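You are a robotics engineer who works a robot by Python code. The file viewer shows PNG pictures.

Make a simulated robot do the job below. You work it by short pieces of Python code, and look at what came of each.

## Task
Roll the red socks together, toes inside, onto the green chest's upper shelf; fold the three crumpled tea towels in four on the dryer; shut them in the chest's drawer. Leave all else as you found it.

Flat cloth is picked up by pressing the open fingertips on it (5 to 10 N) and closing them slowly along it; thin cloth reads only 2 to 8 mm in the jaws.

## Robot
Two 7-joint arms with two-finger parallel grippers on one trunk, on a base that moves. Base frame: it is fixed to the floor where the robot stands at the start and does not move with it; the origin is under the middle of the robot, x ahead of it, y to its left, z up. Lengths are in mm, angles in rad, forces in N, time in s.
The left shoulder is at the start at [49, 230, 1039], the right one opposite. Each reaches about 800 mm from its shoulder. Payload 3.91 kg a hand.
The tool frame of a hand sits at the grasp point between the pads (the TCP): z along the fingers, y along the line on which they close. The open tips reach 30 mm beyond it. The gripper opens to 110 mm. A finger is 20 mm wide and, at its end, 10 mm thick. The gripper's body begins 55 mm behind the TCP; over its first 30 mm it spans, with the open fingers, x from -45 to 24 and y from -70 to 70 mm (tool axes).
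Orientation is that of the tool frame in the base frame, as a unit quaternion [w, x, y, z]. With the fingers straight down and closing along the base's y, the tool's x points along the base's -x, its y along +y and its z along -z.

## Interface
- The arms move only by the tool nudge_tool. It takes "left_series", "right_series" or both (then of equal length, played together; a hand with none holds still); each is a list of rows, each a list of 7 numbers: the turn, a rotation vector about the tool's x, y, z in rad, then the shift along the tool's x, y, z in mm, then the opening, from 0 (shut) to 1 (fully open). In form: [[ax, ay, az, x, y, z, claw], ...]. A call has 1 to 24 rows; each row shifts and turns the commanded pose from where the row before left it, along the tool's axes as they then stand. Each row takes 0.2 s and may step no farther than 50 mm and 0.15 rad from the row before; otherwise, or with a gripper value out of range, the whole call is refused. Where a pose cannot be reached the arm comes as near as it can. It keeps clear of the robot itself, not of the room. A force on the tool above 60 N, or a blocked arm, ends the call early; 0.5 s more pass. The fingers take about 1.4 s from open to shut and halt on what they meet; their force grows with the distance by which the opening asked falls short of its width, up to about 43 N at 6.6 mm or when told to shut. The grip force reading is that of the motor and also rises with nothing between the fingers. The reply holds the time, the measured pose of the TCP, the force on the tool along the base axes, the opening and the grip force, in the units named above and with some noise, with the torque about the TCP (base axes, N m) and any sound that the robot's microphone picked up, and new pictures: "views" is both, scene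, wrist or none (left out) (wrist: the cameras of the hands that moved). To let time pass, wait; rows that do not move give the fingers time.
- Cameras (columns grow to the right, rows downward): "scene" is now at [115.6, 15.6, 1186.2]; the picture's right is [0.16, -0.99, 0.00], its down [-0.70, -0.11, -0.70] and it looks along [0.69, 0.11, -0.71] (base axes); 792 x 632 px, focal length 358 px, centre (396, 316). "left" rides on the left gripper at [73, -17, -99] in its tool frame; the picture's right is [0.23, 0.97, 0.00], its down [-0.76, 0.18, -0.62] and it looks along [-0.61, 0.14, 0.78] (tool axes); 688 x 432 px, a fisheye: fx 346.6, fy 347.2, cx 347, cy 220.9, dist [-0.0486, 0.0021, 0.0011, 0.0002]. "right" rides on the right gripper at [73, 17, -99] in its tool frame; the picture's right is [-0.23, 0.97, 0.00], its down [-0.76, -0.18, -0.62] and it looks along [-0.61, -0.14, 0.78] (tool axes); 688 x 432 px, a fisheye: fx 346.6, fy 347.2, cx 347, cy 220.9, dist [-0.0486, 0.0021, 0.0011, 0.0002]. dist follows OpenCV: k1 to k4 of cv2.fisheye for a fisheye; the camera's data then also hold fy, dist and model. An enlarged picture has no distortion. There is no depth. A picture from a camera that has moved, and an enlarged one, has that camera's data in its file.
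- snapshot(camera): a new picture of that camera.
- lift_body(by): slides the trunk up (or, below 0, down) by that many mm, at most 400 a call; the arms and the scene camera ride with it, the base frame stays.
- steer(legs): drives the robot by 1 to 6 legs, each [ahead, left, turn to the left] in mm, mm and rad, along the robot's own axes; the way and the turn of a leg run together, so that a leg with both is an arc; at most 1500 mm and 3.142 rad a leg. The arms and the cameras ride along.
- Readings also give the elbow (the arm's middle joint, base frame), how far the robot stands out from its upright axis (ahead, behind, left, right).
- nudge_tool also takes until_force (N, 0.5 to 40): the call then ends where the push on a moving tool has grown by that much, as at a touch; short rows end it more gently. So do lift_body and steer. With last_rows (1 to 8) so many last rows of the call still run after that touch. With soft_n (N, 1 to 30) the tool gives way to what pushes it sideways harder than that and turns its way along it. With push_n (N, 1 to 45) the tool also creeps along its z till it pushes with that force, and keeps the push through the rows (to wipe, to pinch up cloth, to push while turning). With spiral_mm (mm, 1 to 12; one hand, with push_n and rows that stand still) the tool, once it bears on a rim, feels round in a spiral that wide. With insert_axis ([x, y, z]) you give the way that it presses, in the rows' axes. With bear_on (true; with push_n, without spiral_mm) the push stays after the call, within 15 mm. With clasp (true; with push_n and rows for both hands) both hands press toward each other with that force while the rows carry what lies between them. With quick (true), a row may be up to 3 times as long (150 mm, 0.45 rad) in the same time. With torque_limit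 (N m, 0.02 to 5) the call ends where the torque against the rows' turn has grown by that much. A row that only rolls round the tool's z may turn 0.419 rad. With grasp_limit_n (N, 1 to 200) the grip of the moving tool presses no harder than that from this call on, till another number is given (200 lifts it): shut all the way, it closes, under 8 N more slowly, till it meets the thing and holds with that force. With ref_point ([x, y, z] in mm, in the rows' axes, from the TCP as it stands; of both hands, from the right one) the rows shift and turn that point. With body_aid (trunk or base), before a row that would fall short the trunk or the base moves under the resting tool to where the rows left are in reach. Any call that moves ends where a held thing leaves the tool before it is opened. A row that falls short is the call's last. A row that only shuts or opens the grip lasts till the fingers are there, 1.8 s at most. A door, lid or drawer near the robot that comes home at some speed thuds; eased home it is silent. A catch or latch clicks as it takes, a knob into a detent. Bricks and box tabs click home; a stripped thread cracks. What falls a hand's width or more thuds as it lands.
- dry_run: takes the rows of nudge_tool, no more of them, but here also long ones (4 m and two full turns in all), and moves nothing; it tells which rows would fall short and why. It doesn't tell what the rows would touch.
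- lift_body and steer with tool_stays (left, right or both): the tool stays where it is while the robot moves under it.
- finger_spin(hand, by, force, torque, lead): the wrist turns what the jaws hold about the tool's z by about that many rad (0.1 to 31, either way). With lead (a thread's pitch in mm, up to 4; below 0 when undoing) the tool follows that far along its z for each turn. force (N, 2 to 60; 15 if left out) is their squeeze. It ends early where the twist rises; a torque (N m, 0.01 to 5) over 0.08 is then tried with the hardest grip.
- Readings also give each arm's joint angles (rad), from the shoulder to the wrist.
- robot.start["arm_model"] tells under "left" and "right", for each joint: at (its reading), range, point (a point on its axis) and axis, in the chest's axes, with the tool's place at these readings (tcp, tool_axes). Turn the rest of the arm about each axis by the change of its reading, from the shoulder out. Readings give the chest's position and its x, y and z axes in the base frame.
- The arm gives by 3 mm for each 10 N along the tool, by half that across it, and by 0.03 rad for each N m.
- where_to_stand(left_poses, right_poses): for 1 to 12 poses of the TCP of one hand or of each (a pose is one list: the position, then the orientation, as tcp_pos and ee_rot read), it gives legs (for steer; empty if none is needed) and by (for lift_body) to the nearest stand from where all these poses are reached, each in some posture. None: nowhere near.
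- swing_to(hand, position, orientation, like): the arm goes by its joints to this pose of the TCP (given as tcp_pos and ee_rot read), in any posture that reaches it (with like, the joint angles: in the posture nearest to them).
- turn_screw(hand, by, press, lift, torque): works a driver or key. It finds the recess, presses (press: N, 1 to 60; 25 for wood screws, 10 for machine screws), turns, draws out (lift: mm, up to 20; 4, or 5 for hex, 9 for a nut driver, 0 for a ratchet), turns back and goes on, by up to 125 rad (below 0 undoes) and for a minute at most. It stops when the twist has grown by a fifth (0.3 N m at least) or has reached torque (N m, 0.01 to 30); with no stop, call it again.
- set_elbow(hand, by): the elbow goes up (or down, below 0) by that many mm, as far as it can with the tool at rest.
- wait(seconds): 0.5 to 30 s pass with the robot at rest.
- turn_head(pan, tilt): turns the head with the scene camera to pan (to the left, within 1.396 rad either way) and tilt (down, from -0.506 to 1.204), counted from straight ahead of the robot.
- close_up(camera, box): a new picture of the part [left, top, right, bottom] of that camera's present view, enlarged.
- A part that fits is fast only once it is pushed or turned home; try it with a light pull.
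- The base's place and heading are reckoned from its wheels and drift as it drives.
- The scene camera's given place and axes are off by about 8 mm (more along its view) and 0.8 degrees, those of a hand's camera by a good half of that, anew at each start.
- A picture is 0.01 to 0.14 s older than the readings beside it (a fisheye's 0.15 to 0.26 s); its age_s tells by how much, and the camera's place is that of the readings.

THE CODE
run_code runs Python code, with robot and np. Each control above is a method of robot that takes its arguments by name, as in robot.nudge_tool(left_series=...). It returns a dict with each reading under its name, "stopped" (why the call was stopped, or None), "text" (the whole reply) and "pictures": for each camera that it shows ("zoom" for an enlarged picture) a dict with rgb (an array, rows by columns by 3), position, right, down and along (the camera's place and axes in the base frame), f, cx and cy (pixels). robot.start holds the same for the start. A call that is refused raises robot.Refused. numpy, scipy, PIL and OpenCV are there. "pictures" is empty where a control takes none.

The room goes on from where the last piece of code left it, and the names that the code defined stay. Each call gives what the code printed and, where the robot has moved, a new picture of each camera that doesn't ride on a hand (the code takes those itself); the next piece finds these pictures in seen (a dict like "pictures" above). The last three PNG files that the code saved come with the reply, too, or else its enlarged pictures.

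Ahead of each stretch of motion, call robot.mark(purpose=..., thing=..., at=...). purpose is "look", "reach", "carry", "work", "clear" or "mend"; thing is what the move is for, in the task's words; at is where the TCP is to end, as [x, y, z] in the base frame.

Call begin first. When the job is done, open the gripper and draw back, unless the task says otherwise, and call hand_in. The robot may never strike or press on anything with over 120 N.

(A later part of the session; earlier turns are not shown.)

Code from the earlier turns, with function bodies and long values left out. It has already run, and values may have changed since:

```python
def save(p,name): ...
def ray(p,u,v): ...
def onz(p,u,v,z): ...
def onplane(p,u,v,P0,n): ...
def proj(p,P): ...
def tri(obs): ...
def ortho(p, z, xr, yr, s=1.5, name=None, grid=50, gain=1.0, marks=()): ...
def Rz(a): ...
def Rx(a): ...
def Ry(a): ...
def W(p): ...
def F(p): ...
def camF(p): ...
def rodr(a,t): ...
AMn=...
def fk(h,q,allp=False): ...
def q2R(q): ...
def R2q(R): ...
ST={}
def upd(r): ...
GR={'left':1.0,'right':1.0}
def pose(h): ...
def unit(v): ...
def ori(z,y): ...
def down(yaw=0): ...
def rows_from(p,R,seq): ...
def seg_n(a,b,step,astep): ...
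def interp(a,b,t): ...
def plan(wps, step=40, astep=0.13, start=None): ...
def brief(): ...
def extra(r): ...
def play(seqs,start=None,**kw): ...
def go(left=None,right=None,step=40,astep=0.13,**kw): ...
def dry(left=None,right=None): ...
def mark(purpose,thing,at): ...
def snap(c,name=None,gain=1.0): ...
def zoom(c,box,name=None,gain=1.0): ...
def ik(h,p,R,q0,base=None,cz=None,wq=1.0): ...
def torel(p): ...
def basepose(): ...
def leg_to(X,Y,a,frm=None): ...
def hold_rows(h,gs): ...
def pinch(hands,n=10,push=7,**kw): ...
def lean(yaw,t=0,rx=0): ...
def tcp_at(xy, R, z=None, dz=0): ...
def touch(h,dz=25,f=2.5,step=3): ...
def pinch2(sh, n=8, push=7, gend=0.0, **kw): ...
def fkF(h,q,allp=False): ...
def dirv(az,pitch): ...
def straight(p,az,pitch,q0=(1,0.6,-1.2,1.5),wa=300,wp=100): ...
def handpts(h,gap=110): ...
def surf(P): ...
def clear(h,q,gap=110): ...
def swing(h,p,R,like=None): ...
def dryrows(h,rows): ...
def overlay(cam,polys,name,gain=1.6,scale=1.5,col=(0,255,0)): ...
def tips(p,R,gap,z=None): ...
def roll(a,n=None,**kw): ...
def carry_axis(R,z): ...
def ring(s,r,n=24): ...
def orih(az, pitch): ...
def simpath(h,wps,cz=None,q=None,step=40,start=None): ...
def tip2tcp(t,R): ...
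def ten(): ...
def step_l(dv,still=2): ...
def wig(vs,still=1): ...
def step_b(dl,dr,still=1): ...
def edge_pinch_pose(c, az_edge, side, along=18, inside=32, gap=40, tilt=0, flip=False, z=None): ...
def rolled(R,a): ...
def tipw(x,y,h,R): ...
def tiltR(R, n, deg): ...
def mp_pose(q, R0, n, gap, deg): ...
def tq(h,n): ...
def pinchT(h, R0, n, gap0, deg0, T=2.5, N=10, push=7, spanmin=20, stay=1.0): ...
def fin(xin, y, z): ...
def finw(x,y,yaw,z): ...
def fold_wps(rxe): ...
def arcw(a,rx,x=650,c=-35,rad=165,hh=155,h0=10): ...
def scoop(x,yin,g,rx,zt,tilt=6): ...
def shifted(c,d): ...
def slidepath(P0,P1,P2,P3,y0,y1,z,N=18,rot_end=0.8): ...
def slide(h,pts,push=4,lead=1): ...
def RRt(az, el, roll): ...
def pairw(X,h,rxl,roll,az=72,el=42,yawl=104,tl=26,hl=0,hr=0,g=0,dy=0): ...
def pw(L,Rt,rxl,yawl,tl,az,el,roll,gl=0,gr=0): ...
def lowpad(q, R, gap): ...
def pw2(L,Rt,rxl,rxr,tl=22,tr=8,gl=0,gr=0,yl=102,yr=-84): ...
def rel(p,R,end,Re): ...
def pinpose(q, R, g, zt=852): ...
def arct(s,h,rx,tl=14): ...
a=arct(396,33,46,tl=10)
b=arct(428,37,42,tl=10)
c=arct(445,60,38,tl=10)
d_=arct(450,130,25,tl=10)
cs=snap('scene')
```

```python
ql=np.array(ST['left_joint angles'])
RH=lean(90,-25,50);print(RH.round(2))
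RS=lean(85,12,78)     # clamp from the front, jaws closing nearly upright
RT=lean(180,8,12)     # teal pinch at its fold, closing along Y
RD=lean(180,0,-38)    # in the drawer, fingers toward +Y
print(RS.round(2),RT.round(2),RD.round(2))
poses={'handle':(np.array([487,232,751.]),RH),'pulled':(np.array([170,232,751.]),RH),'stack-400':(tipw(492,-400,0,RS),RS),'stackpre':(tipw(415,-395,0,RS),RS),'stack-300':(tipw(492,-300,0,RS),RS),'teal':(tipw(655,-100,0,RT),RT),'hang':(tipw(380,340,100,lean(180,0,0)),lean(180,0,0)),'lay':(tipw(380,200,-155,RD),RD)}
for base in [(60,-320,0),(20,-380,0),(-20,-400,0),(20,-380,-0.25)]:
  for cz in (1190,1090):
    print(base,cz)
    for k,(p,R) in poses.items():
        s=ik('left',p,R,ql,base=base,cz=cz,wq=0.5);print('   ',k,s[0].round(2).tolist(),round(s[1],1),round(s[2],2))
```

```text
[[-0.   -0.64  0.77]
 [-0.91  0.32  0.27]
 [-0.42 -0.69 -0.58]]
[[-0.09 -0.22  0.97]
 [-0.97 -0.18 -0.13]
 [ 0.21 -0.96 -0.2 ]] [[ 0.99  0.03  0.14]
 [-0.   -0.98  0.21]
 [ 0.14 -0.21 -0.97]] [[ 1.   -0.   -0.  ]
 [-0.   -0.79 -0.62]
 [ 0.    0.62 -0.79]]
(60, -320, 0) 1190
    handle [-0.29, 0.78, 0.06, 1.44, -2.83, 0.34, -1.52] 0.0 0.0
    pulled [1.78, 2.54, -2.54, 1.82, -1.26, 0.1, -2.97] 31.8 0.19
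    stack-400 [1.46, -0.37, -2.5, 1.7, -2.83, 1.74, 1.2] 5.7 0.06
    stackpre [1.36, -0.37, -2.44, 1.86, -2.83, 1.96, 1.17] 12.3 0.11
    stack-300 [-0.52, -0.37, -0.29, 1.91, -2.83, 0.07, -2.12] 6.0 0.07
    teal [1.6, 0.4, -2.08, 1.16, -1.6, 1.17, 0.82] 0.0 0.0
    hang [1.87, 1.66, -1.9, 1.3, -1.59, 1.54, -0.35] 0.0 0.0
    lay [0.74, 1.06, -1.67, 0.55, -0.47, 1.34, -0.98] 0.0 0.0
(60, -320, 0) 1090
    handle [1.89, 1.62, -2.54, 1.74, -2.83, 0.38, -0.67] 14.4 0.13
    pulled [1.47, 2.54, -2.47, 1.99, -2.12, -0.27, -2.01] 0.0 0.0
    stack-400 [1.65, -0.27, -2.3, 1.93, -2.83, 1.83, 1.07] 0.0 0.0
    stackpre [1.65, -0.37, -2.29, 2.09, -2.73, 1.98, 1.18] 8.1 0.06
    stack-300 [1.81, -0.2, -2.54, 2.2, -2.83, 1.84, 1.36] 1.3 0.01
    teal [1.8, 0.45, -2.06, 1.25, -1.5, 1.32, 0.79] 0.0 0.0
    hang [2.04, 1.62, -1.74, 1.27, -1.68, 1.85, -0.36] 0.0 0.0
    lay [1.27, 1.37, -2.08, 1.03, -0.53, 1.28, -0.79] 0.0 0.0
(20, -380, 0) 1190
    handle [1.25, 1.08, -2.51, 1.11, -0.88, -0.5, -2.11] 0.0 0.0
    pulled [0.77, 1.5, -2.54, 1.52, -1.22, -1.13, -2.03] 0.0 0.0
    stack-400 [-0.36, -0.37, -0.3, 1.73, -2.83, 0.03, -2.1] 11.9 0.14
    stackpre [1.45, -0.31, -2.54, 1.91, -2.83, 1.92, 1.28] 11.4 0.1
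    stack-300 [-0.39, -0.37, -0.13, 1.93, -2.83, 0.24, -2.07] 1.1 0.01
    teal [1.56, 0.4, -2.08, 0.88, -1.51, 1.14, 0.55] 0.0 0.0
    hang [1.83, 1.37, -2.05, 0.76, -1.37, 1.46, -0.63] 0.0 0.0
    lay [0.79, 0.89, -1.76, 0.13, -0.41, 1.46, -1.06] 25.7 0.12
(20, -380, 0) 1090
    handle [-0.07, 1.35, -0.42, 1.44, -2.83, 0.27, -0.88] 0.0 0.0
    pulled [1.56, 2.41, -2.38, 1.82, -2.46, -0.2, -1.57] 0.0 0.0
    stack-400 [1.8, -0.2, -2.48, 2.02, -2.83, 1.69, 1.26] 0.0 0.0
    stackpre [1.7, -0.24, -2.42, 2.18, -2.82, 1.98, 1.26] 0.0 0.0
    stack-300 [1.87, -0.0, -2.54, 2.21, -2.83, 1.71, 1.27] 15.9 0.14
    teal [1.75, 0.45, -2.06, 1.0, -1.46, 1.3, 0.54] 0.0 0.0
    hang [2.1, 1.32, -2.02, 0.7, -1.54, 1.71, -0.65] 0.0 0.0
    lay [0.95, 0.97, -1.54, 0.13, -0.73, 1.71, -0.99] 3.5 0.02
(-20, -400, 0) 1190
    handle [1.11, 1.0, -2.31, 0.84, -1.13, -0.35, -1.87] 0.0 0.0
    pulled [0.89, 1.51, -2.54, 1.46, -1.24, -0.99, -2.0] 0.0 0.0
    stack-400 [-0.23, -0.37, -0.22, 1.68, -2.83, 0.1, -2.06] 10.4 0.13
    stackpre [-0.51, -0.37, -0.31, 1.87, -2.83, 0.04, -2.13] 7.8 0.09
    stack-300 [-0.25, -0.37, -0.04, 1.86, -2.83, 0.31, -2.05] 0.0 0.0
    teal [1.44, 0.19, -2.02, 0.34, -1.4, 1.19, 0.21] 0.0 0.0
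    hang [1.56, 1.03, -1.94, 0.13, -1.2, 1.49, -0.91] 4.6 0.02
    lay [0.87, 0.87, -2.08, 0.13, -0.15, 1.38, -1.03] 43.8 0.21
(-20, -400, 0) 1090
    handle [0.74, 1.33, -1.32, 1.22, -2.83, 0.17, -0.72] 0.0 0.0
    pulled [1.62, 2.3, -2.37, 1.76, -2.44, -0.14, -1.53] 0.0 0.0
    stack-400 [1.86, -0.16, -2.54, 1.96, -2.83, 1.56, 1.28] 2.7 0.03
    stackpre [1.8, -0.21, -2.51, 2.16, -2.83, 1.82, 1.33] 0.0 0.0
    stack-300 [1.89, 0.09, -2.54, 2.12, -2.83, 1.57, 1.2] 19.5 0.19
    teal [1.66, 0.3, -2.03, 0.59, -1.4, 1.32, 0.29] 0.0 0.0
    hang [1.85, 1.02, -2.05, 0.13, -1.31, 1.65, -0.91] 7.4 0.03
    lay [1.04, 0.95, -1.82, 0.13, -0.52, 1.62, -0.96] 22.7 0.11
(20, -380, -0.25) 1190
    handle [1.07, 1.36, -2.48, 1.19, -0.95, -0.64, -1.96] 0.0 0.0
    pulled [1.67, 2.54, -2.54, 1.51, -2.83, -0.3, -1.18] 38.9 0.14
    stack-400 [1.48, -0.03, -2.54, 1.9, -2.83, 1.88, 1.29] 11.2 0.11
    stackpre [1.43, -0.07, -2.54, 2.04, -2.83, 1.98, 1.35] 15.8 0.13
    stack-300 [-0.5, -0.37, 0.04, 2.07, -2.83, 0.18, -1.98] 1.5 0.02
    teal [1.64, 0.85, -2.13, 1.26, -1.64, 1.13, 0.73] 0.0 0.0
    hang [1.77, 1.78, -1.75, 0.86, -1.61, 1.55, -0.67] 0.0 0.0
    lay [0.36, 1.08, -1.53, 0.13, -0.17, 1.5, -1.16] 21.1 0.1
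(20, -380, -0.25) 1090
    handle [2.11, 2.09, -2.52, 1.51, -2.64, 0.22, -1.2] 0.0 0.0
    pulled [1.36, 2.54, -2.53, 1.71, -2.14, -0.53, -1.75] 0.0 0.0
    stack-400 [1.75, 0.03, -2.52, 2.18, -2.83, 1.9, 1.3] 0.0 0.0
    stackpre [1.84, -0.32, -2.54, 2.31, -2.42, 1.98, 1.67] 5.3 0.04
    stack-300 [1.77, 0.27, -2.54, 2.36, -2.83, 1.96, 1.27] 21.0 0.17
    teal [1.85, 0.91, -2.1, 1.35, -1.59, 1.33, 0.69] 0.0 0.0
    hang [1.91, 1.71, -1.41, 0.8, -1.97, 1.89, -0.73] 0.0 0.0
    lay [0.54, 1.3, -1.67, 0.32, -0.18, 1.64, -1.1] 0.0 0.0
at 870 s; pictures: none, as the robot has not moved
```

```python
def sim2(h,wps,base,cz,q,start,step=60):
    seq=plan({h:wps},step,astep=0.2,start={h:start})[h];out=[];Rb=Rz(base[2]);lo,hi=AMn[h]['rng'].T
    for p,R,g in seq:
        q,e,ea=ik(h,p,R,q,base=base,cz=cz,wq=2);pts=fk(h,q,True)[2]@Rb.T+[base[0],base[1],cz]
        out.append((p,q,e+200*ea,np.minimum(q-lo,hi-q).min(),pts[3],pts[5]))
    return out
def moved(h,base):
    p,R=pose(h);b=basepose();T=Rz(base[2]-b[2]);return (T@(p-[b[0],b[1],0])+[base[0],base[1],0],T@R,GR[h])
for base in [(60,-300,0),(100,-280,0)]:
  st=moved('left',base);print(base,st[0].round(),moved('right',base)[0].round())
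  for yaw,tl,rx in [(90,0,45),(90,-20,45),(110,0,45),(90,20,45),(90,0,35),(270,0,-45),(270,20,-45),(270,35,-45),(270,25,-35),(290,0,-45)]:
    R=lean(yaw,tl,rx);hp=np.array([487,232,751.])
    o=sim2('left',[(hp-R[:,2]*80,R),(hp,R),(hp-[330,0,0],R)],base,1190,ql,st)
    print('  ',yaw,tl,rx,'err',round(max(x[2] for x in o),1),'margin',round(min(x[3] for x in o),2),o[-7][1].round(1).tolist(),o[-1][1].round(1).tolist(),o[-1][4].round().tolist())
```

```text
(60, -300, 0) [ 504.  -14. 1040.] [ 518. -747. 1009.]
   90 0 45 err 88.5 margin 0.03 [0.2, 1.3, -0.9, 1.4, -2.8, 0.0, -0.5] [-1.1, 0.8, 0.1, 1.3, -2.8, -0.7, -1.0] [-72.0, 155.0, 1081.0]
   90 -20 45 err 52.2 margin 0.03 [-0.3, 0.9, -0.1, 1.5, -2.8, 0.5, -1.3] [-1.1, 0.2, 0.7, 1.8, -1.6, 0.3, -3.0] [-153.0, 9.0, 1047.0]
   110 0 45 err 36.7 margin 0.03 [-0.2, 1.0, -0.2, 1.5, -2.8, 0.5, -0.7] [-1.1, 0.2, 0.7, 1.8, -1.6, 0.4, -2.5] [-152.0, 10.0, 1046.0]
   90 20 45 err 25.3 margin 0.03 [0.1, 1.2, -0.8, 1.2, -0.3, 0.4, -2.9] [-1.1, 0.5, 0.7, 1.5, -0.9, 0.9, -3.0] [-122.0, 89.0, 1062.0]
   90 0 35 err 0.5 margin 0.03 [1.2, 1.3, -2.1, 1.4, -2.2, 0.1, -0.8] [-1.1, 0.4, 0.8, 1.8, -1.6, 0.7, -2.7] [-140.0, 50.0, 1054.0]
   270 0 -45 err 0.7 margin 0.14 [1.0, 1.3, -2.0, 1.4, -1.3, -0.2, 1.4] [0.6, 1.6, -2.4, 1.7, -1.5, -1.1, 1.5] [103.0, 238.0, 1175.0]
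   270 20 -45 err 52.2 margin 0.03 [-0.3, 0.9, -0.1, 1.5, -2.8, 0.5, 1.8] [-1.1, 0.2, 0.7, 1.8, -1.4, 0.4, -0.1] [-149.0, -5.0, 1034.0]
   270 35 -45 err 78.0 margin 0.03 [0.0, 0.0, 0.7, 1.5, -2.8, 0.7, 0.4] [-0.9, -0.1, 0.9, 1.8, -1.6, 0.5, -0.3] [-115.0, -86.0, 977.0]
   270 25 -35 err 12.3 margin 0.03 [-0.2, 0.8, 0.0, 1.5, -2.8, 0.8, 1.6] [-1.1, 0.2, 0.7, 1.9, -2.2, 0.3, 0.7] [-154.0, 5.0, 1046.0]
   290 0 -45 err 42.0 margin 0.03 [-0.2, 1.0, -0.2, 1.5, -2.8, 0.5, 2.4] [-1.1, 0.2, 0.7, 1.8, -1.6, 0.4, 0.6] [-152.0, 10.0, 1046.0]
(100, -280, 0) [ 544.    6. 1040.] [ 558. -727. 1009.]
   90 0 45 err 105.4 margin 0.03 [-0.4, 1.3, -0.4, 1.6, -2.8, 0.1, -0.6] [-1.1, 0.8, 0.1, 1.2, -2.8, -0.9, -1.1] [-40.0, 165.0, 1077.0]
   90 -20 45 err 71.1 margin 0.03 [-0.4, 0.7, 0.1, 1.7, -2.8, 0.5, -1.4] [-1.1, 0.1, 0.8, 1.9, -1.7, 0.5, -3.0] [-121.0, -20.0, 1044.0]
   110 0 45 err 43.6 margin 0.03 [-0.4, 0.8, 0.1, 1.7, -2.8, 0.6, -0.9] [-1.1, 0.1, 0.8, 1.8, -1.5, 0.5, -2.7] [-121.0, -21.0, 1043.0]
   90 20 45 err 44.3 margin 0.03 [-0.2, 1.3, -0.5, 1.4, -0.2, 0.3, -3.0] [-1.1, 0.3, 0.8, 1.5, -1.1, 1.0, -3.0] [-100.0, 61.0, 1046.0]
   90 0 35 err 0.6 margin 0.03 [0.9, 1.4, -1.8, 1.6, -2.8, 0.1, -0.3] [-1.1, 0.2, 0.8, 1.8, -1.6, 0.8, -2.8] [-115.0, 23.0, 1048.0]
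   270 0 -45 err 105.3 margin 0.03 [-0.4, 1.3, -0.4, 1.6, -2.8, 0.1, 2.5] [-1.1, 0.8, 0.1, 1.2, -2.8, -0.9, 2.1] [-41.0, 165.0, 1077.0]
   270 20 -45 err 71.1 margin 0.03 [-0.4, 0.7, 0.1, 1.7, -2.8, 0.5, 1.7] [-1.1, 0.0, 0.8, 1.8, -1.3, 0.6, -0.2] [-115.0, -33.0, 1030.0]
   270 35 -45 err 99.2 margin 0.03 [-0.2, 0.0, 0.7, 1.7, -2.8, 0.6, 0.6] [-1.0, -0.2, 0.9, 1.8, -1.4, 0.5, -0.6] [-94.0, -84.0, 1001.0]
   270 25 -35 err 35.6 margin 0.03 [-0.3, 0.5, 0.3, 1.7, -2.8, 0.8, 1.3] [-1.1, 0.0, 0.8, 1.9, -1.9, 0.4, 0.3] [-122.0, -30.0, 1043.0]
   290 0 -45 err 64.9 margin 0.03 [-0.4, 0.8, 0.1, 1.7, -2.8, 0.6, 2.3] [-1.1, 0.1, 0.8, 1.8, -1.5, 0.5, 0.4] [-121.0, -21.0, 1043.0]
at 870 s; pictures: none, as the robot has not moved
```

```python
Rs=lean(-177,0)
mark('reach','folded red and yellow tea towels',tipw(640,-452,8,Rs))
w=[(tipw(655,-420,85,lean(-176,4,8)),lean(-176,4,8),0.55),(tipw(640,-452,55,Rs),Rs,0.58)]
r=dry(right=w+[(tipw(640,-452,5,Rs),Rs),(tipw(548,-450,5,lean(-183,0)),lean(-183,0))])
if r['text'].startswith('every'):
    go(right=w,step=28)
    cr=snap('right','r.png',1.3);ortho(cr,860,(460,740),(-600,-320),3,'o.png',gain=1.5)
    print(onz(cr,300,270,851))
```

```text
every row is in reach
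  > right joints allow a turn about the tool's z of: [2.618, -3.142]
  > stops so far: 2
[ 527.76 -394.28  851.  ]
at 872 s; pictures: scene, r.png, o.png
```

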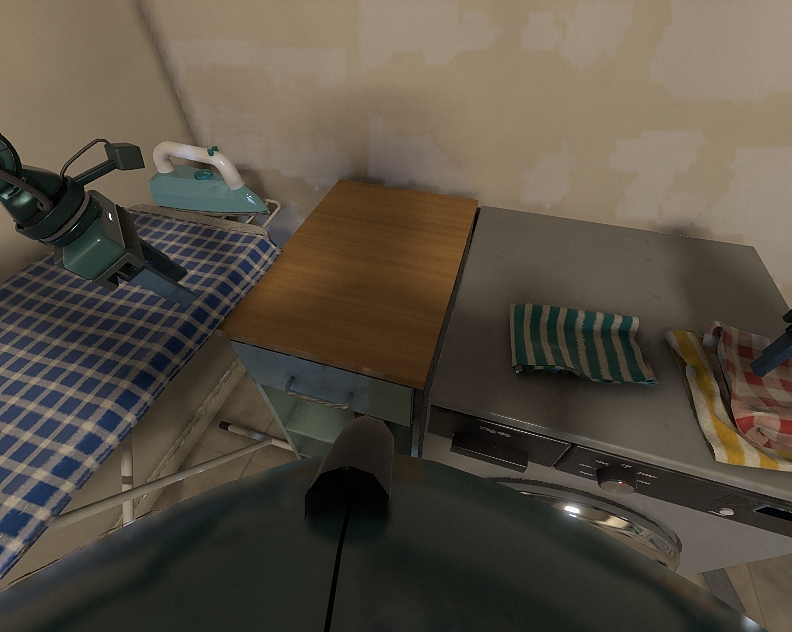

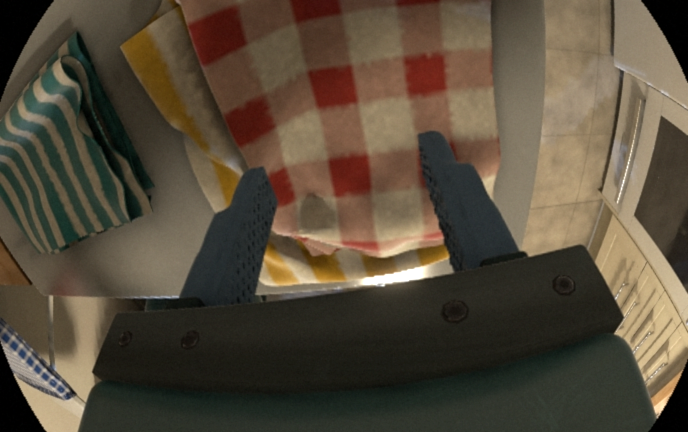

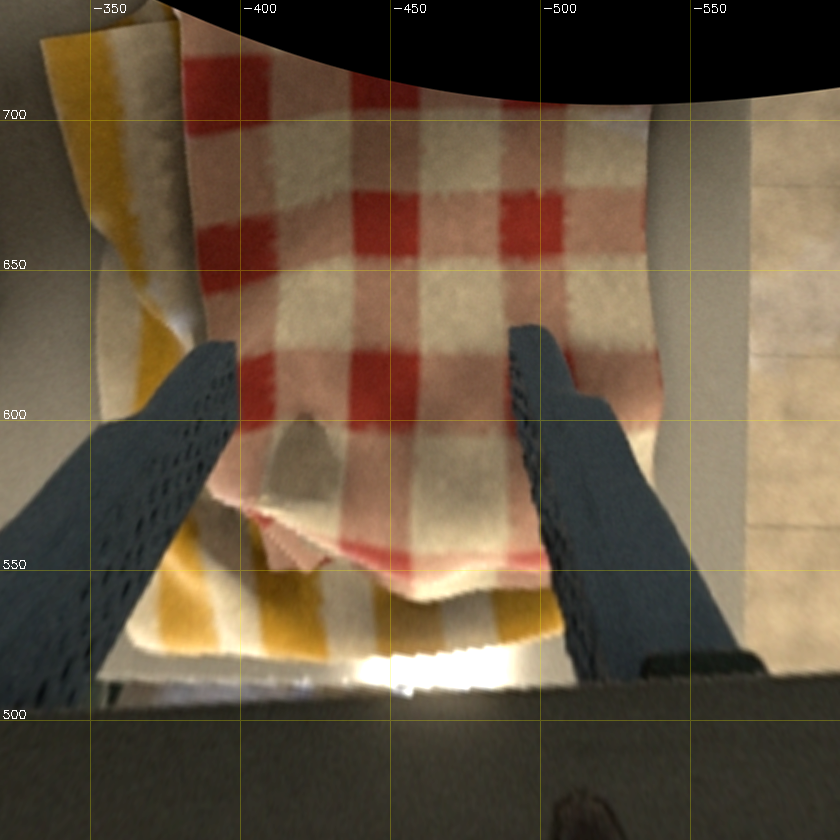

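```python
go(right=[(tipw(645,-455,22,Rs),Rs,0.58)],step=18)
touch('right',dz=20,f=3,step=2.5)
mark('carry','folded red and yellow tea towels',[557,-455,888])
slide('right',[(np.array([645-88*s,-455,0]),lean(-177-2*s,0)) for s in (0.1,0.25,0.45,0.65,0.82,0.94,1.0)])
p,R=pose('right')
RT=lean(-262,0)
go(right=[(p+[0,0,28],None,None),(p+[20,40,85],None,0.58)],step=30)
brief();cr=snap('right','r.png',1.3);zoom('scene',[640,330,792,560],'z.png',1.6)
```

```text
> right joints allow a turn about the tool's z of: [2.618, -3.142]
  > stops so far: 2
  > right joints allow a turn about the tool's z of: [2.793, -3.142]
  > stops so far: 2
  > stopped in row 8 (right hand): the force on the tool changed by as much as was asked; the commanded pose now lies on the row's line, as far along as the tool got
STOPPED stopped in row 8 (right hand): the force on the tool changed by as much as was asked; the commanded pose now lies on the row's line, as far along as the tool got
touch right [ 645.23 -455.21  889.2 ] [-0.26 -0.17  1.5 ]
  > right joints allow a turn about the tool's z of: [2.618, -3.316]
  > stops so far: 2
  > right joints allow a turn about the tool's z of: [2.443, -3.316]
  > stops so far: 2
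left p [ 470.21  370.02 1039.9 ] z [0.32, -0.27, -0.91] y [-0.65, -0.76, 0.0] F [ 0.53 -0.06 -0.2 ] gap 46.4 gf 0.0 q [1.93, 1.29, -1.92, 1.97, -1.33, 1.12, -0.36]
right p [ 576.59 -414.71  971.4 ] z [0.01, 0.0, -1.0] y [0.02, -1.0, -0.0] F [-0.34  0.12 -0.2 ] gap 64.1 gf 0.0 q [0.7, 1.74, -0.9, 1.9, -1.52, 1.34, 0.46]
t 878.3 base [123.59 -28.46] 0.283 chest z 1193.0 stopped None
at 878 s; pictures: scene, r.png, z.png
```

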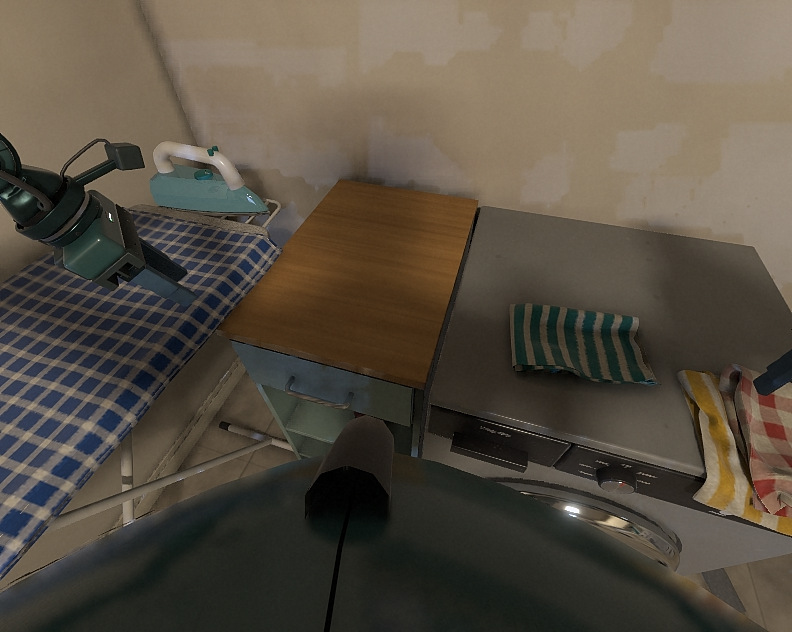

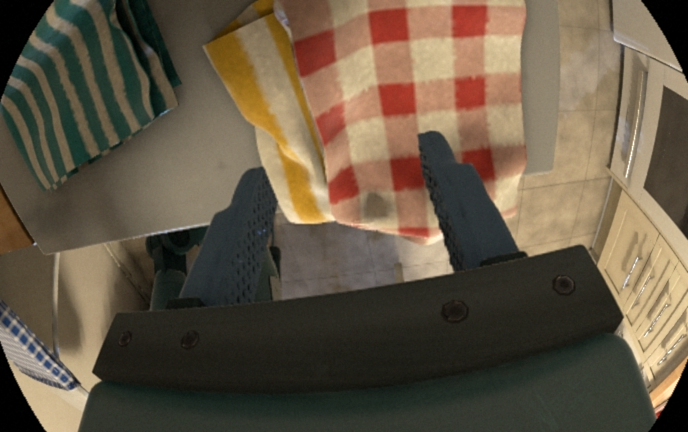

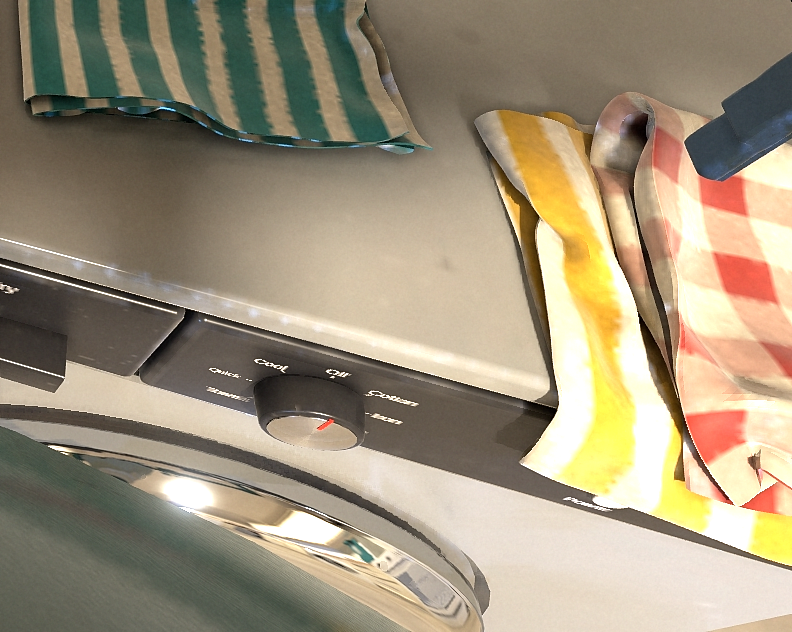

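```python
z1=zoom('scene',[670,430,792,550],'z.png',1.6);z2=zoom('right',[250,130,530,280],'z2.png',1.5)
cs=snap('scene')
print(tri([(cs,693,499),(cr,290,222)]))
print(tri([(shifted(cs,[0,-8,0]),693,499),(cr,290,222)]))
```

```text
(array([ 467.13, -335.96,  821.75]), [0.1258135679909426, 0.12581356799106366])
(array([ 467.25, -339.18,  825.09]), [2.829087492849554, 2.8290874928495895])
at 878 s; pictures: z.png, z2.png
```

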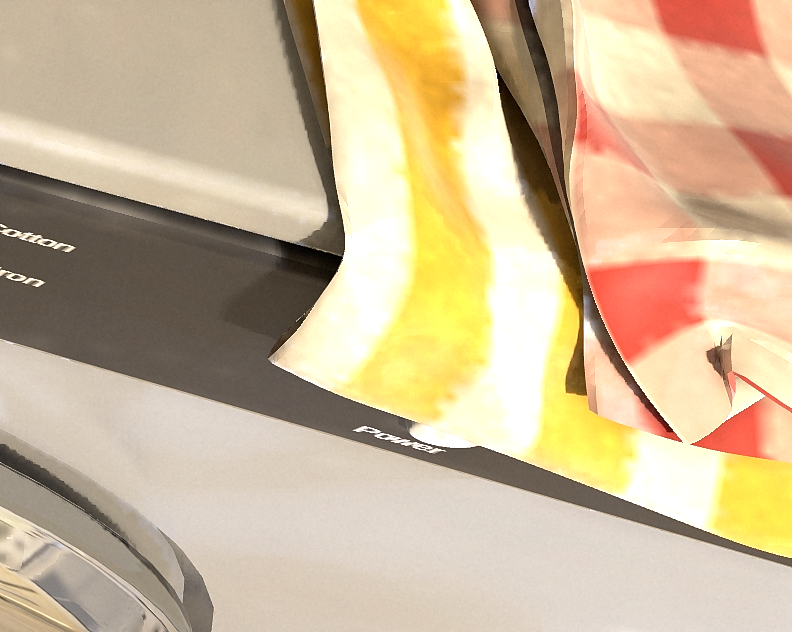

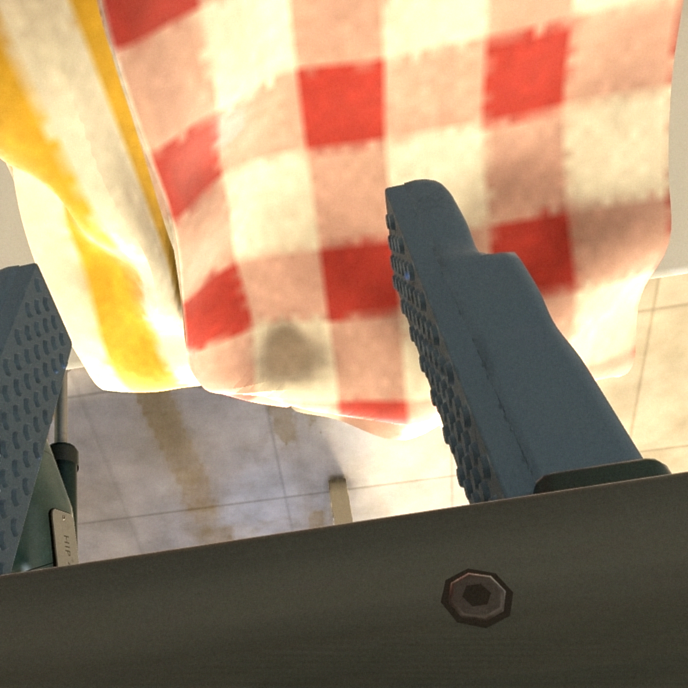

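```python
Rs=lean(-172.4,0)
sp=slidepath((664,-186),(690,-120),(660,-70),(568,-70),-172.4,-90,886,N=16,rot_end=0.75)
w=[(tipw(630,-280,75,Rs),Rs,0.65),(tipw(662,-195,42,Rs),Rs,0.7),(tipw(664,-186,16,Rs),Rs,0.7)]
r=dry(right=w+sp[3::4])
if r['text'].startswith('every'):
    mark('reach','folded teal tea towel',tipw(664,-186,5,Rs))
    go(right=w,step=26)
    touch('right',dz=18,f=3,step=2.5)
    mark('carry','folded teal tea towel',sp[-1][0])
    slide('right',sp)
    brief();cr=snap('right','r.png',1.3);cs=snap('scene');ortho(cs,855,(400,760),(-420,120),1.8,'o.png',gain=1.6)
```

```text
every row is in reach
  > right joints allow a turn about the tool's z of: [2.443, -3.84]
  > stops so far: 2
  > right joints allow a turn about the tool's z of: [2.443, -3.84]
  > stops so far: 2
  > stopped in row 8 (right hand): the force on the tool changed by as much as was asked; the commanded pose now lies on the row's line, as far along as the tool got
STOPPED stopped in row 8 (right hand): the force on the tool changed by as much as was asked; the commanded pose now lies on the row's line, as far along as the tool got
touch right [ 665.12 -186.18  882.9 ] [-0.26 -0.17  1.3 ]
  > right joints allow a turn about the tool's z of: [3.491, -2.793]
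  > stops so far: 2
left p [ 470.06  370.18 1039.8 ] z [0.32, -0.27, -0.91] y [-0.65, -0.76, 0.0] F [ 0.44 -0.09  0.2 ] gap 46.4 gf 0.0 q [1.93, 1.29, -1.92, 1.97, -1.33, 1.12, -0.36]
right p [568.71 -69.88 882.1 ] z [0.0, 0.0, -1.0] y [1.0, 0.0, 0.0] F [0.82 0.01 4.4 ] gap 76.8 gf 0.1 q [0.96, 0.72, -1.2, 1.89, -2.02, 1.65, -0.22]
t 887.3 base [123.59 -28.46] 0.283 chest z 1193.0 stopped None
at 887 s; pictures: scene, r.png, o.png
```

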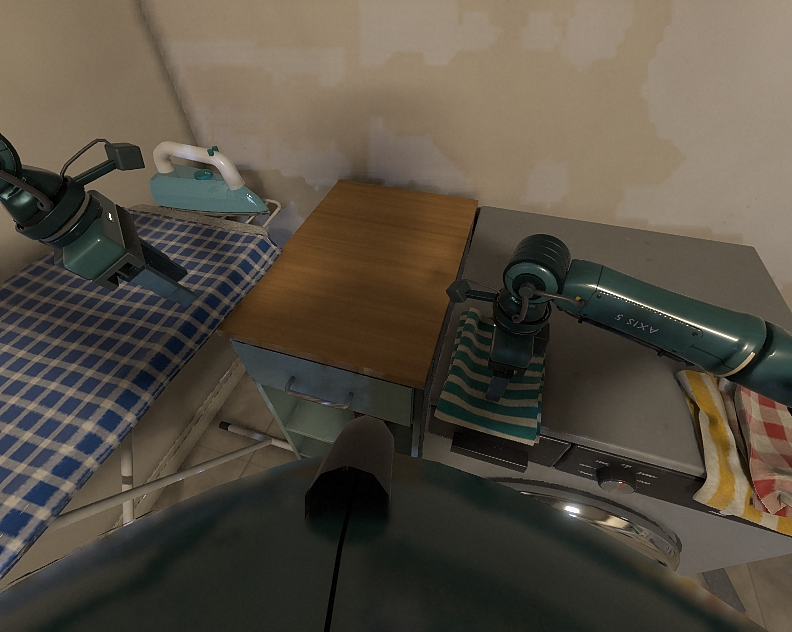

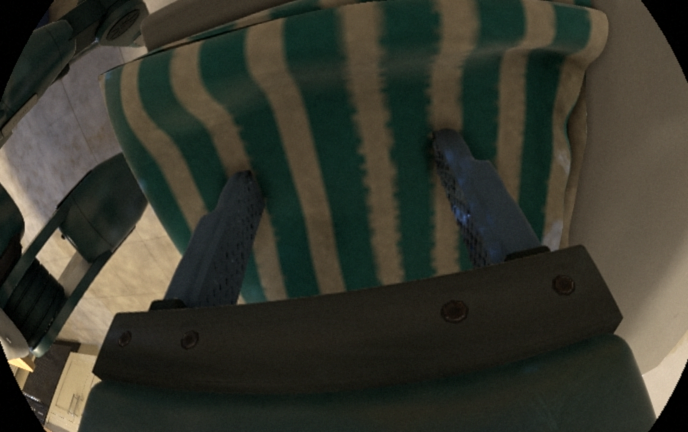

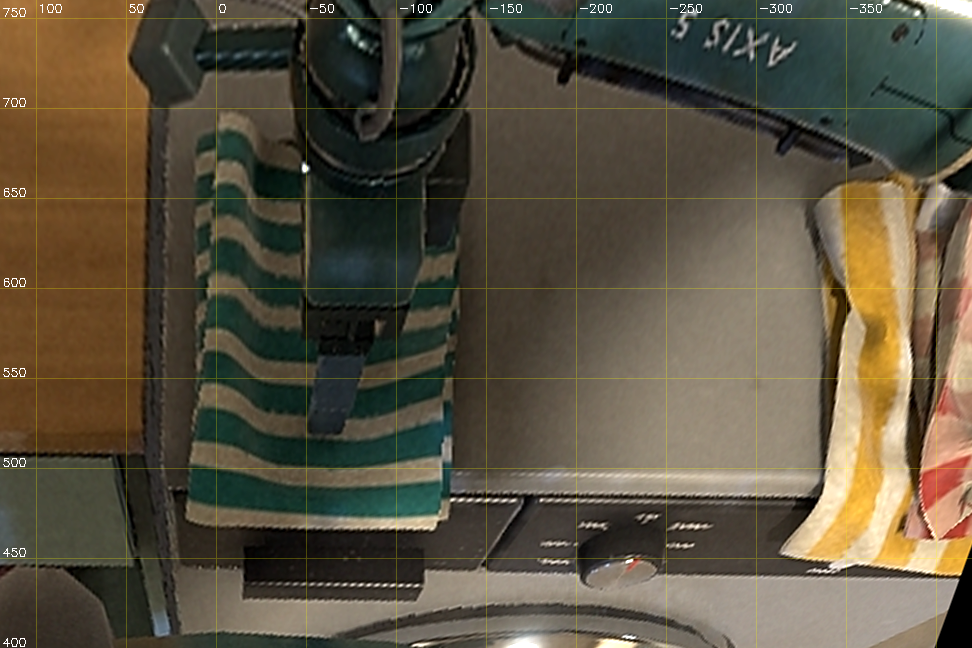

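```python
slide('right',[(np.array([563,-70,0]),lean(-90,0)),(np.array([558,-70,0]),lean(-90,0))],lead=0)
p,R=pose('right');mark('clear','folded teal tea towel',p+[-10,-20,120])
go(right=[(p+[0,0,30],None,None),(p+[-15,-20,125],lean(-88,4,-12),0.5)],step=32)
cl=snap('left','l.png',1.3);cr=snap('right','r.png',1.3)
ortho(cl,100,(-900,600),(-700,900),0.5,'o.png',grid=100,gain=1.4)
```

```text
> right joints allow a turn about the tool's z of: [3.316, -2.793]
  > stops so far: 2
  > right joints allow a turn about the tool's z of: [3.142, -2.967]
  > stops so far: 2
at 890 s; pictures: scene, l.png, r.png, o.png
```

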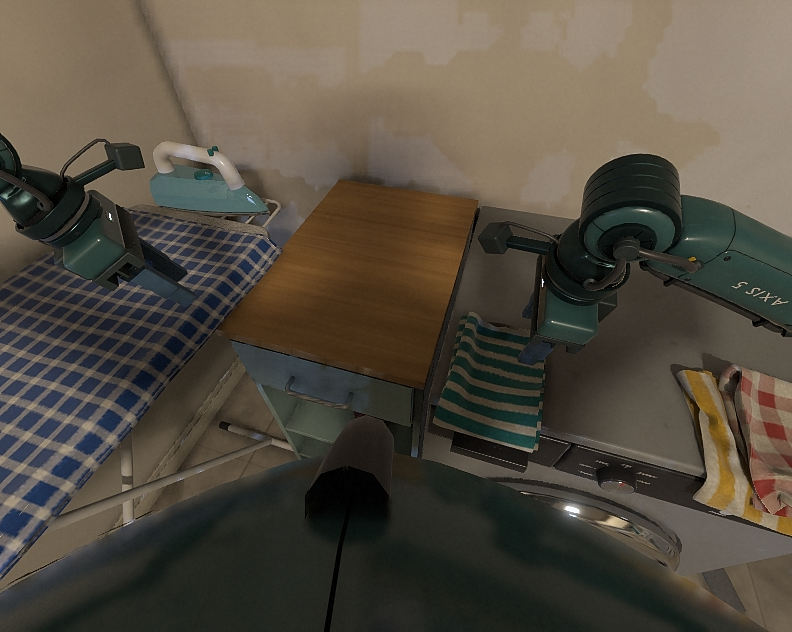

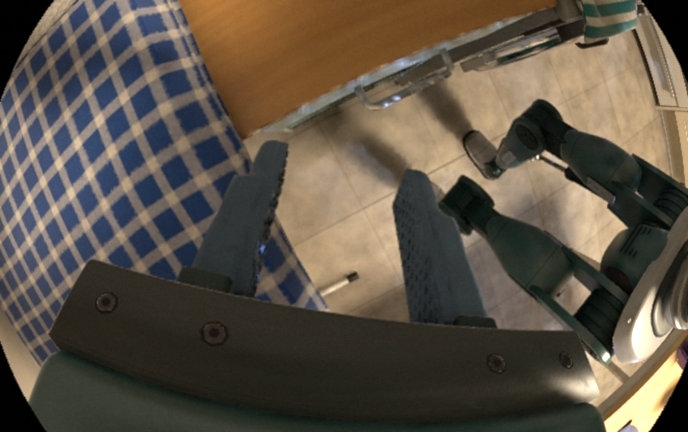

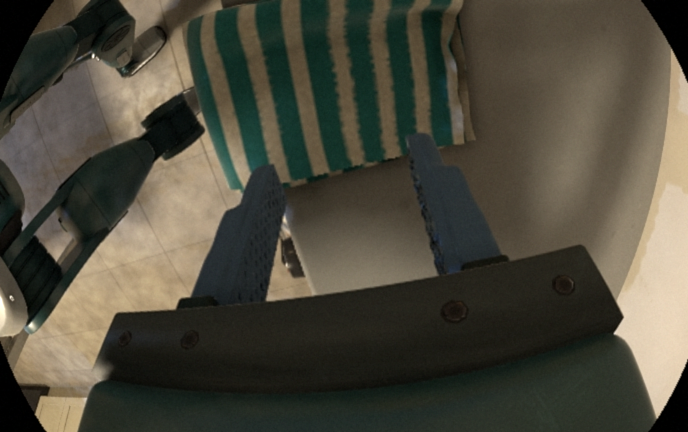

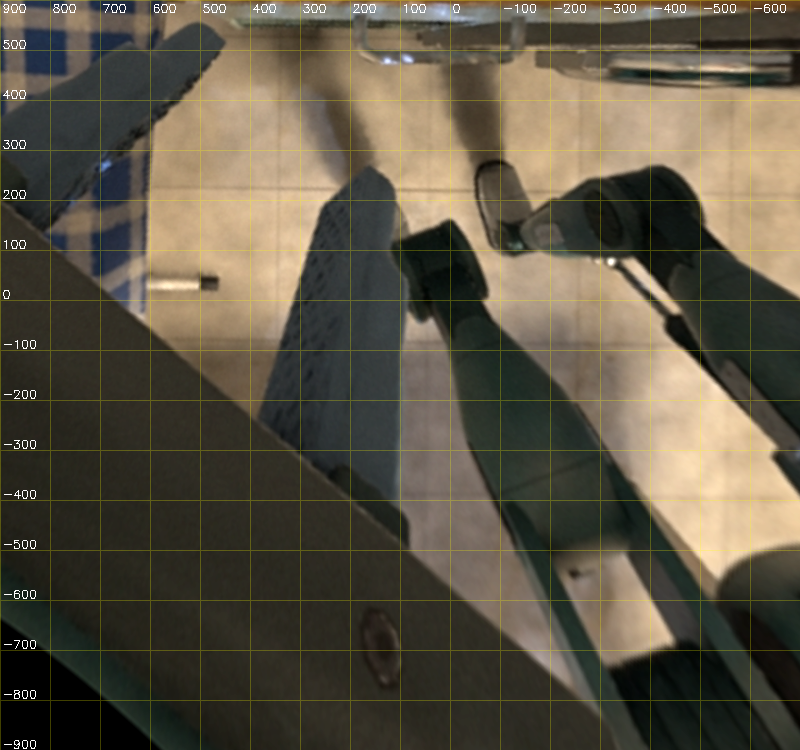

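```python
mark('reach','chest drawer handle',[487,232,751])
r=upd(robot.steer(legs=[leg_to(-45,-250,0.0)]));extra(r)
r=upd(robot.turn_head(pan=0.3,tilt=0.8))
brief();cs=snap('scene');print(proj(cs,np.array([[487,232,751.]])))
u,v=proj(cs,np.array([[487,232,751.]]))[0];z1=zoom('scene',[u-90,v-75,u+90,v+65],'z.png',1.8)
```

```text
> stops so far: 2
left p [ 404.81   36.29 1039.6 ] z [0.23, -0.35, -0.91] y [-0.84, -0.55, 0.0] F [ 0.24 -0.14  0.  ] gap 46.4 gf 0.0 q [1.93, 1.29, -1.92, 1.97, -1.33, 1.12, -0.36]
right p [ 342.12 -426.02 1005.4 ] z [0.22, 0.02, -0.98] y [0.94, -0.26, 0.2] F [-0.35  0.53  0.  ] gap 54.5 gf 0.1 q [1.1, 0.85, -1.05, 2.26, -1.93, 1.79, -0.07]
t 893.7 base [ -42.67 -243.56] -0.008 chest z 1193.0 stopped None
[[252.78 331.12]]
at 894 s; pictures: scene, z.png
```

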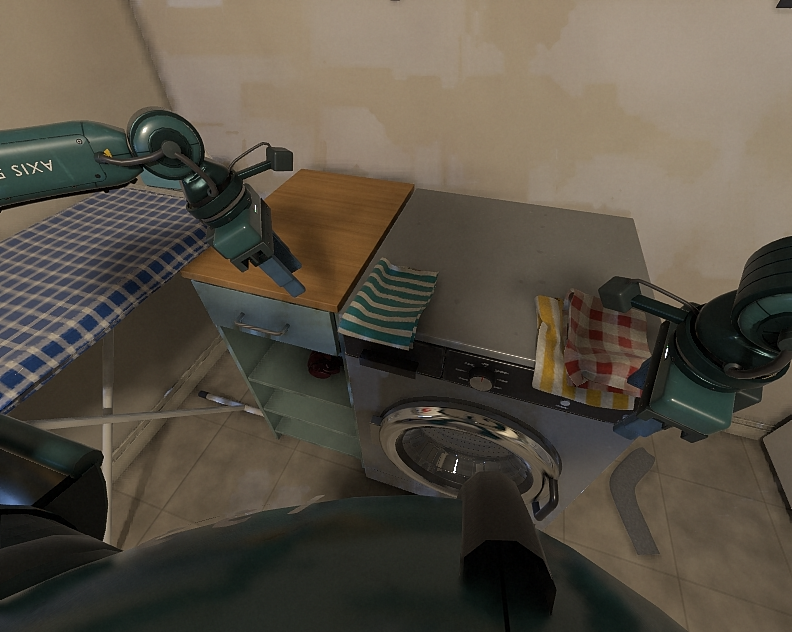

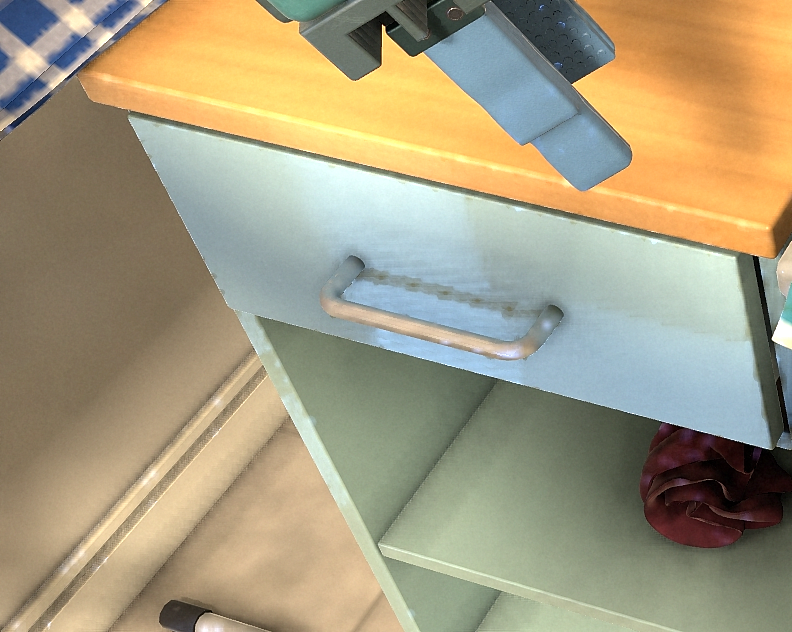

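```python
hp=np.array([490,232,751.]);ql=np.array(ST['left_joint angles']);b=basepose();st=(*pose('left'),0.4)
for yaw,tl,rx in [(90,0,45),(90,-15,45),(90,0,38),(90,-20,38),(100,-10,40),(90,10,40),(270,0,-45),(270,20,-40)]:
    R=lean(yaw,tl,rx);w=[(hp-R[:,2]*90,R),(hp,R),(hp-[120,0,0],R),(hp-[240,0,0],R),(hp-[380,0,0],R)]
    print(yaw,tl,rx,end=' ');dry(left=w)
    o=sim2('left',w,b,1193,ql,st);print('    err',round(max(x[2] for x in o),1),'margin',round(min(x[3] for x in o),2),o[-8][1].round(1).tolist(),o[-1][1].round(1).tolist(),o[-1][4].round().tolist())
```

```text
90 0 45 every row is in reach
    err 0.5 margin 0.03 [0.9, 1.1, -1.6, 1.2, -2.8, 0.1, -0.3] [-1.1, 0.4, 0.6, 1.9, -1.5, 0.4, -2.7] [-239.0, 107.0, 1055.0]
90 -15 45 every row is in reach
    err 0.8 margin 0.03 [0.2, 0.9, -0.5, 1.3, -2.8, 0.5, -1.2] [-1.1, 0.3, 0.5, 1.9, -1.9, 0.2, -2.5] [-246.0, 87.0, 1051.0]
90 0 38 every row is in reach
    err 0.3 margin 0.03 [1.2, 1.0, -2.1, 1.2, -2.3, 0.1, -0.5] [-1.1, 0.4, 0.6, 1.9, -1.8, 0.5, -2.4] [-236.0, 115.0, 1056.0]
90 -20 38 left hand would fall short: row 3, 4 (row 3: joint 5 at its end (1 is at the shoulder); short by 69.0 mm and 0.0 rad; another posture of the arm reaches the last pose; with body_aid the robot looks for a place from which the rows are in reach)
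    err 6.0 margin 0.03 [1.0, 1.0, -1.7, 1.3, -2.8, 0.6, -0.5] [-1.1, 0.3, 0.5, 2.0, -2.6, 0.4, -1.9] [-245.0, 81.0, 1045.0]
100 -10 40 every row is in reach
    err 1.6 margin 0.03 [1.2, 1.0, -2.1, 1.3, -2.8, 0.5, 0.0] [-1.1, 0.3, 0.5, 2.0, -2.6, 0.4, -1.7] [-245.0, 92.0, 1051.0]
90 10 40 every row is in reach
    err 0.3 margin 0.39 [0.9, 1.1, -1.6, 1.1, -1.0, 0.2, -2.0] [0.3, 1.6, -1.9, 1.8, -1.6, -0.8, -1.6] [5.0, 295.0, 1192.0]
270 0 -45 every row is in reach
    err 0.5 margin 0.03 [0.9, 1.1, -1.6, 1.2, -2.8, 0.1, 2.8] [-1.1, 0.4, 0.6, 1.9, -1.5, 0.4, 0.4] [-239.0, 107.0, 1055.0]
270 20 -40 left hand would fall short: row 3 (row 3: joint 5 at its end (1 is at the shoulder); short by 91.0 mm and 0.0 rad; another posture of the arm reaches the last pose; with body_aid the robot looks for a place from which the rows are in reach)
    err 6.7 margin 0.03 [0.3, 0.9, -0.6, 1.3, -2.8, 0.6, 2.0] [-1.1, 0.2, 0.5, 2.0, -2.4, 0.3, 1.0] [-246.0, 67.0, 1038.0]
at 894 s; pictures: scene
```

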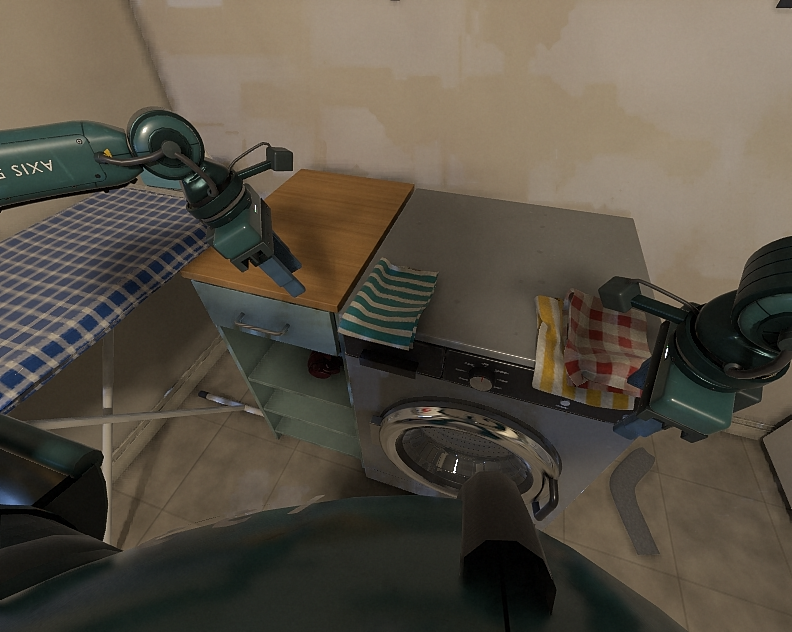

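```python
RH=lean(90,10,42)
pre=hp-RH[:,2]*85
w=[(np.array([410,170,930.]),lean(105,15,25),0.32),(pre,RH,0.26)]
r=dry(left=w)
if r['text'].startswith('every'):
    go(left=w,step=35)
    brief();cl=snap('left','l.png',1.4);print(F(ST['left_elbow']))
```

```text
every row is in reach
  > left joints allow a turn about the tool's z of: [1.571, -6.283]
  > stops so far: 2
left p [433.29 243.23 814.  ] z [0.67, -0.13, -0.73] y [-0.75, -0.11, -0.66] F [-0.34  0.12  0.2 ] gap 27.3 gf 0.1 q [1.2, 1.37, -1.95, 1.49, -1.32, 0.08, -1.61]
right p [ 342.15 -426.12 1005.3 ] z [0.22, 0.02, -0.98] y [0.94, -0.26, 0.2] F [-0.13  0.48  0.1 ] gap 54.5 gf 0.1 q [1.1, 0.85, -1.06, 2.26, -1.93, 1.79, -0.07]
t 896.2 base [ -42.67 -243.56] -0.008 chest z 1192.9 stopped None
[  85.92  281.87 1157.  ]
at 896 s; pictures: scene, l.png
```

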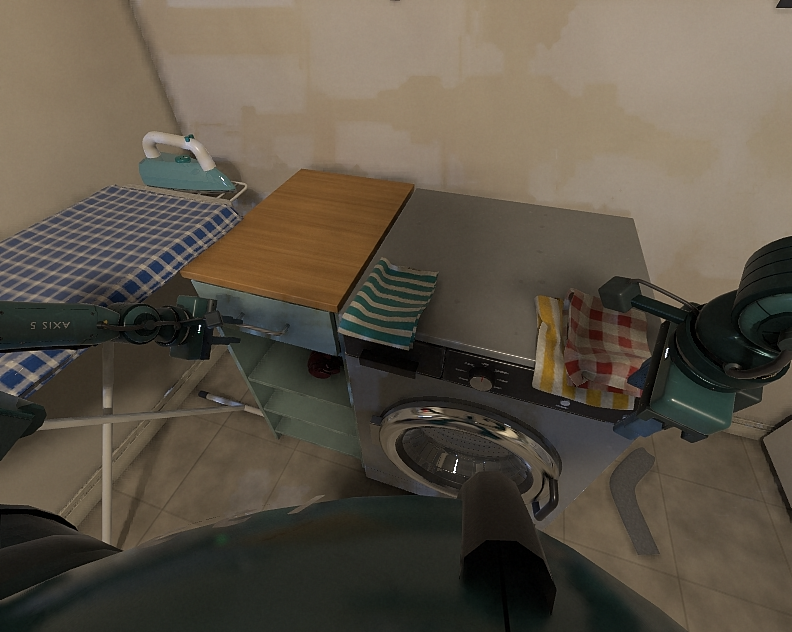

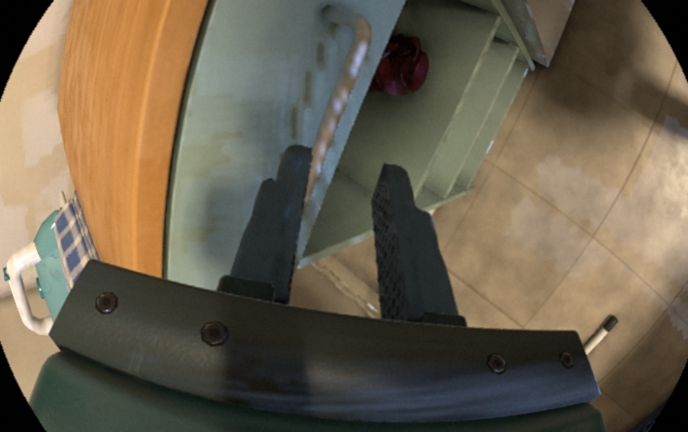

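```python
z3=zoom('left',[280,0,420,140],'z3.png',1.6)
print(tri([(z1,553,315),(cl,331,17)]))
print(tri([(z1,520,350),(cl,364,32)]))
# bar as the meeting of two planes
def plane(c,a,b):
    nn=np.cross(ray(c,*a),ray(c,*b));nn/=np.linalg.norm(nn);return nn,nn@np.array(c['position'])
n1,d1=plane(z1,(345,311),(500,351));n2,d2=plane(cl,(357,58),(316,165))
for Y in(200,232,260): print(np.linalg.solve(np.array([n1,n2,[0,1,0]]),[d1,d2,Y]).round(1))
print([onplane(z1,u,v,np.array([522,0,0.]),np.array([1,0,0.])).round().tolist() for u,v in[(355,265),(553,315),(129,113),(738,255),(770,448),(228,307)]])
```

```text
(array([536.52, 176.08, 738.54]), [2.901996648143864, 2.901996648143998])
(array([509.02, 179.79, 737.81]), [1.6642140104251497, 1.6642140104249323])
[418.6 200.  858.6]
[417.  232.  861.7]
[415.6 260.  864.5]
[[522.0, 279.0, 756.0], [522.0, 165.0, 753.0], [522.0, 380.0, 834.0], [522.0, 52.0, 828.0], [522.0, 55.0, 684.0], [522.0, 383.0, 692.0]]
at 896 s; pictures: z3.png
```

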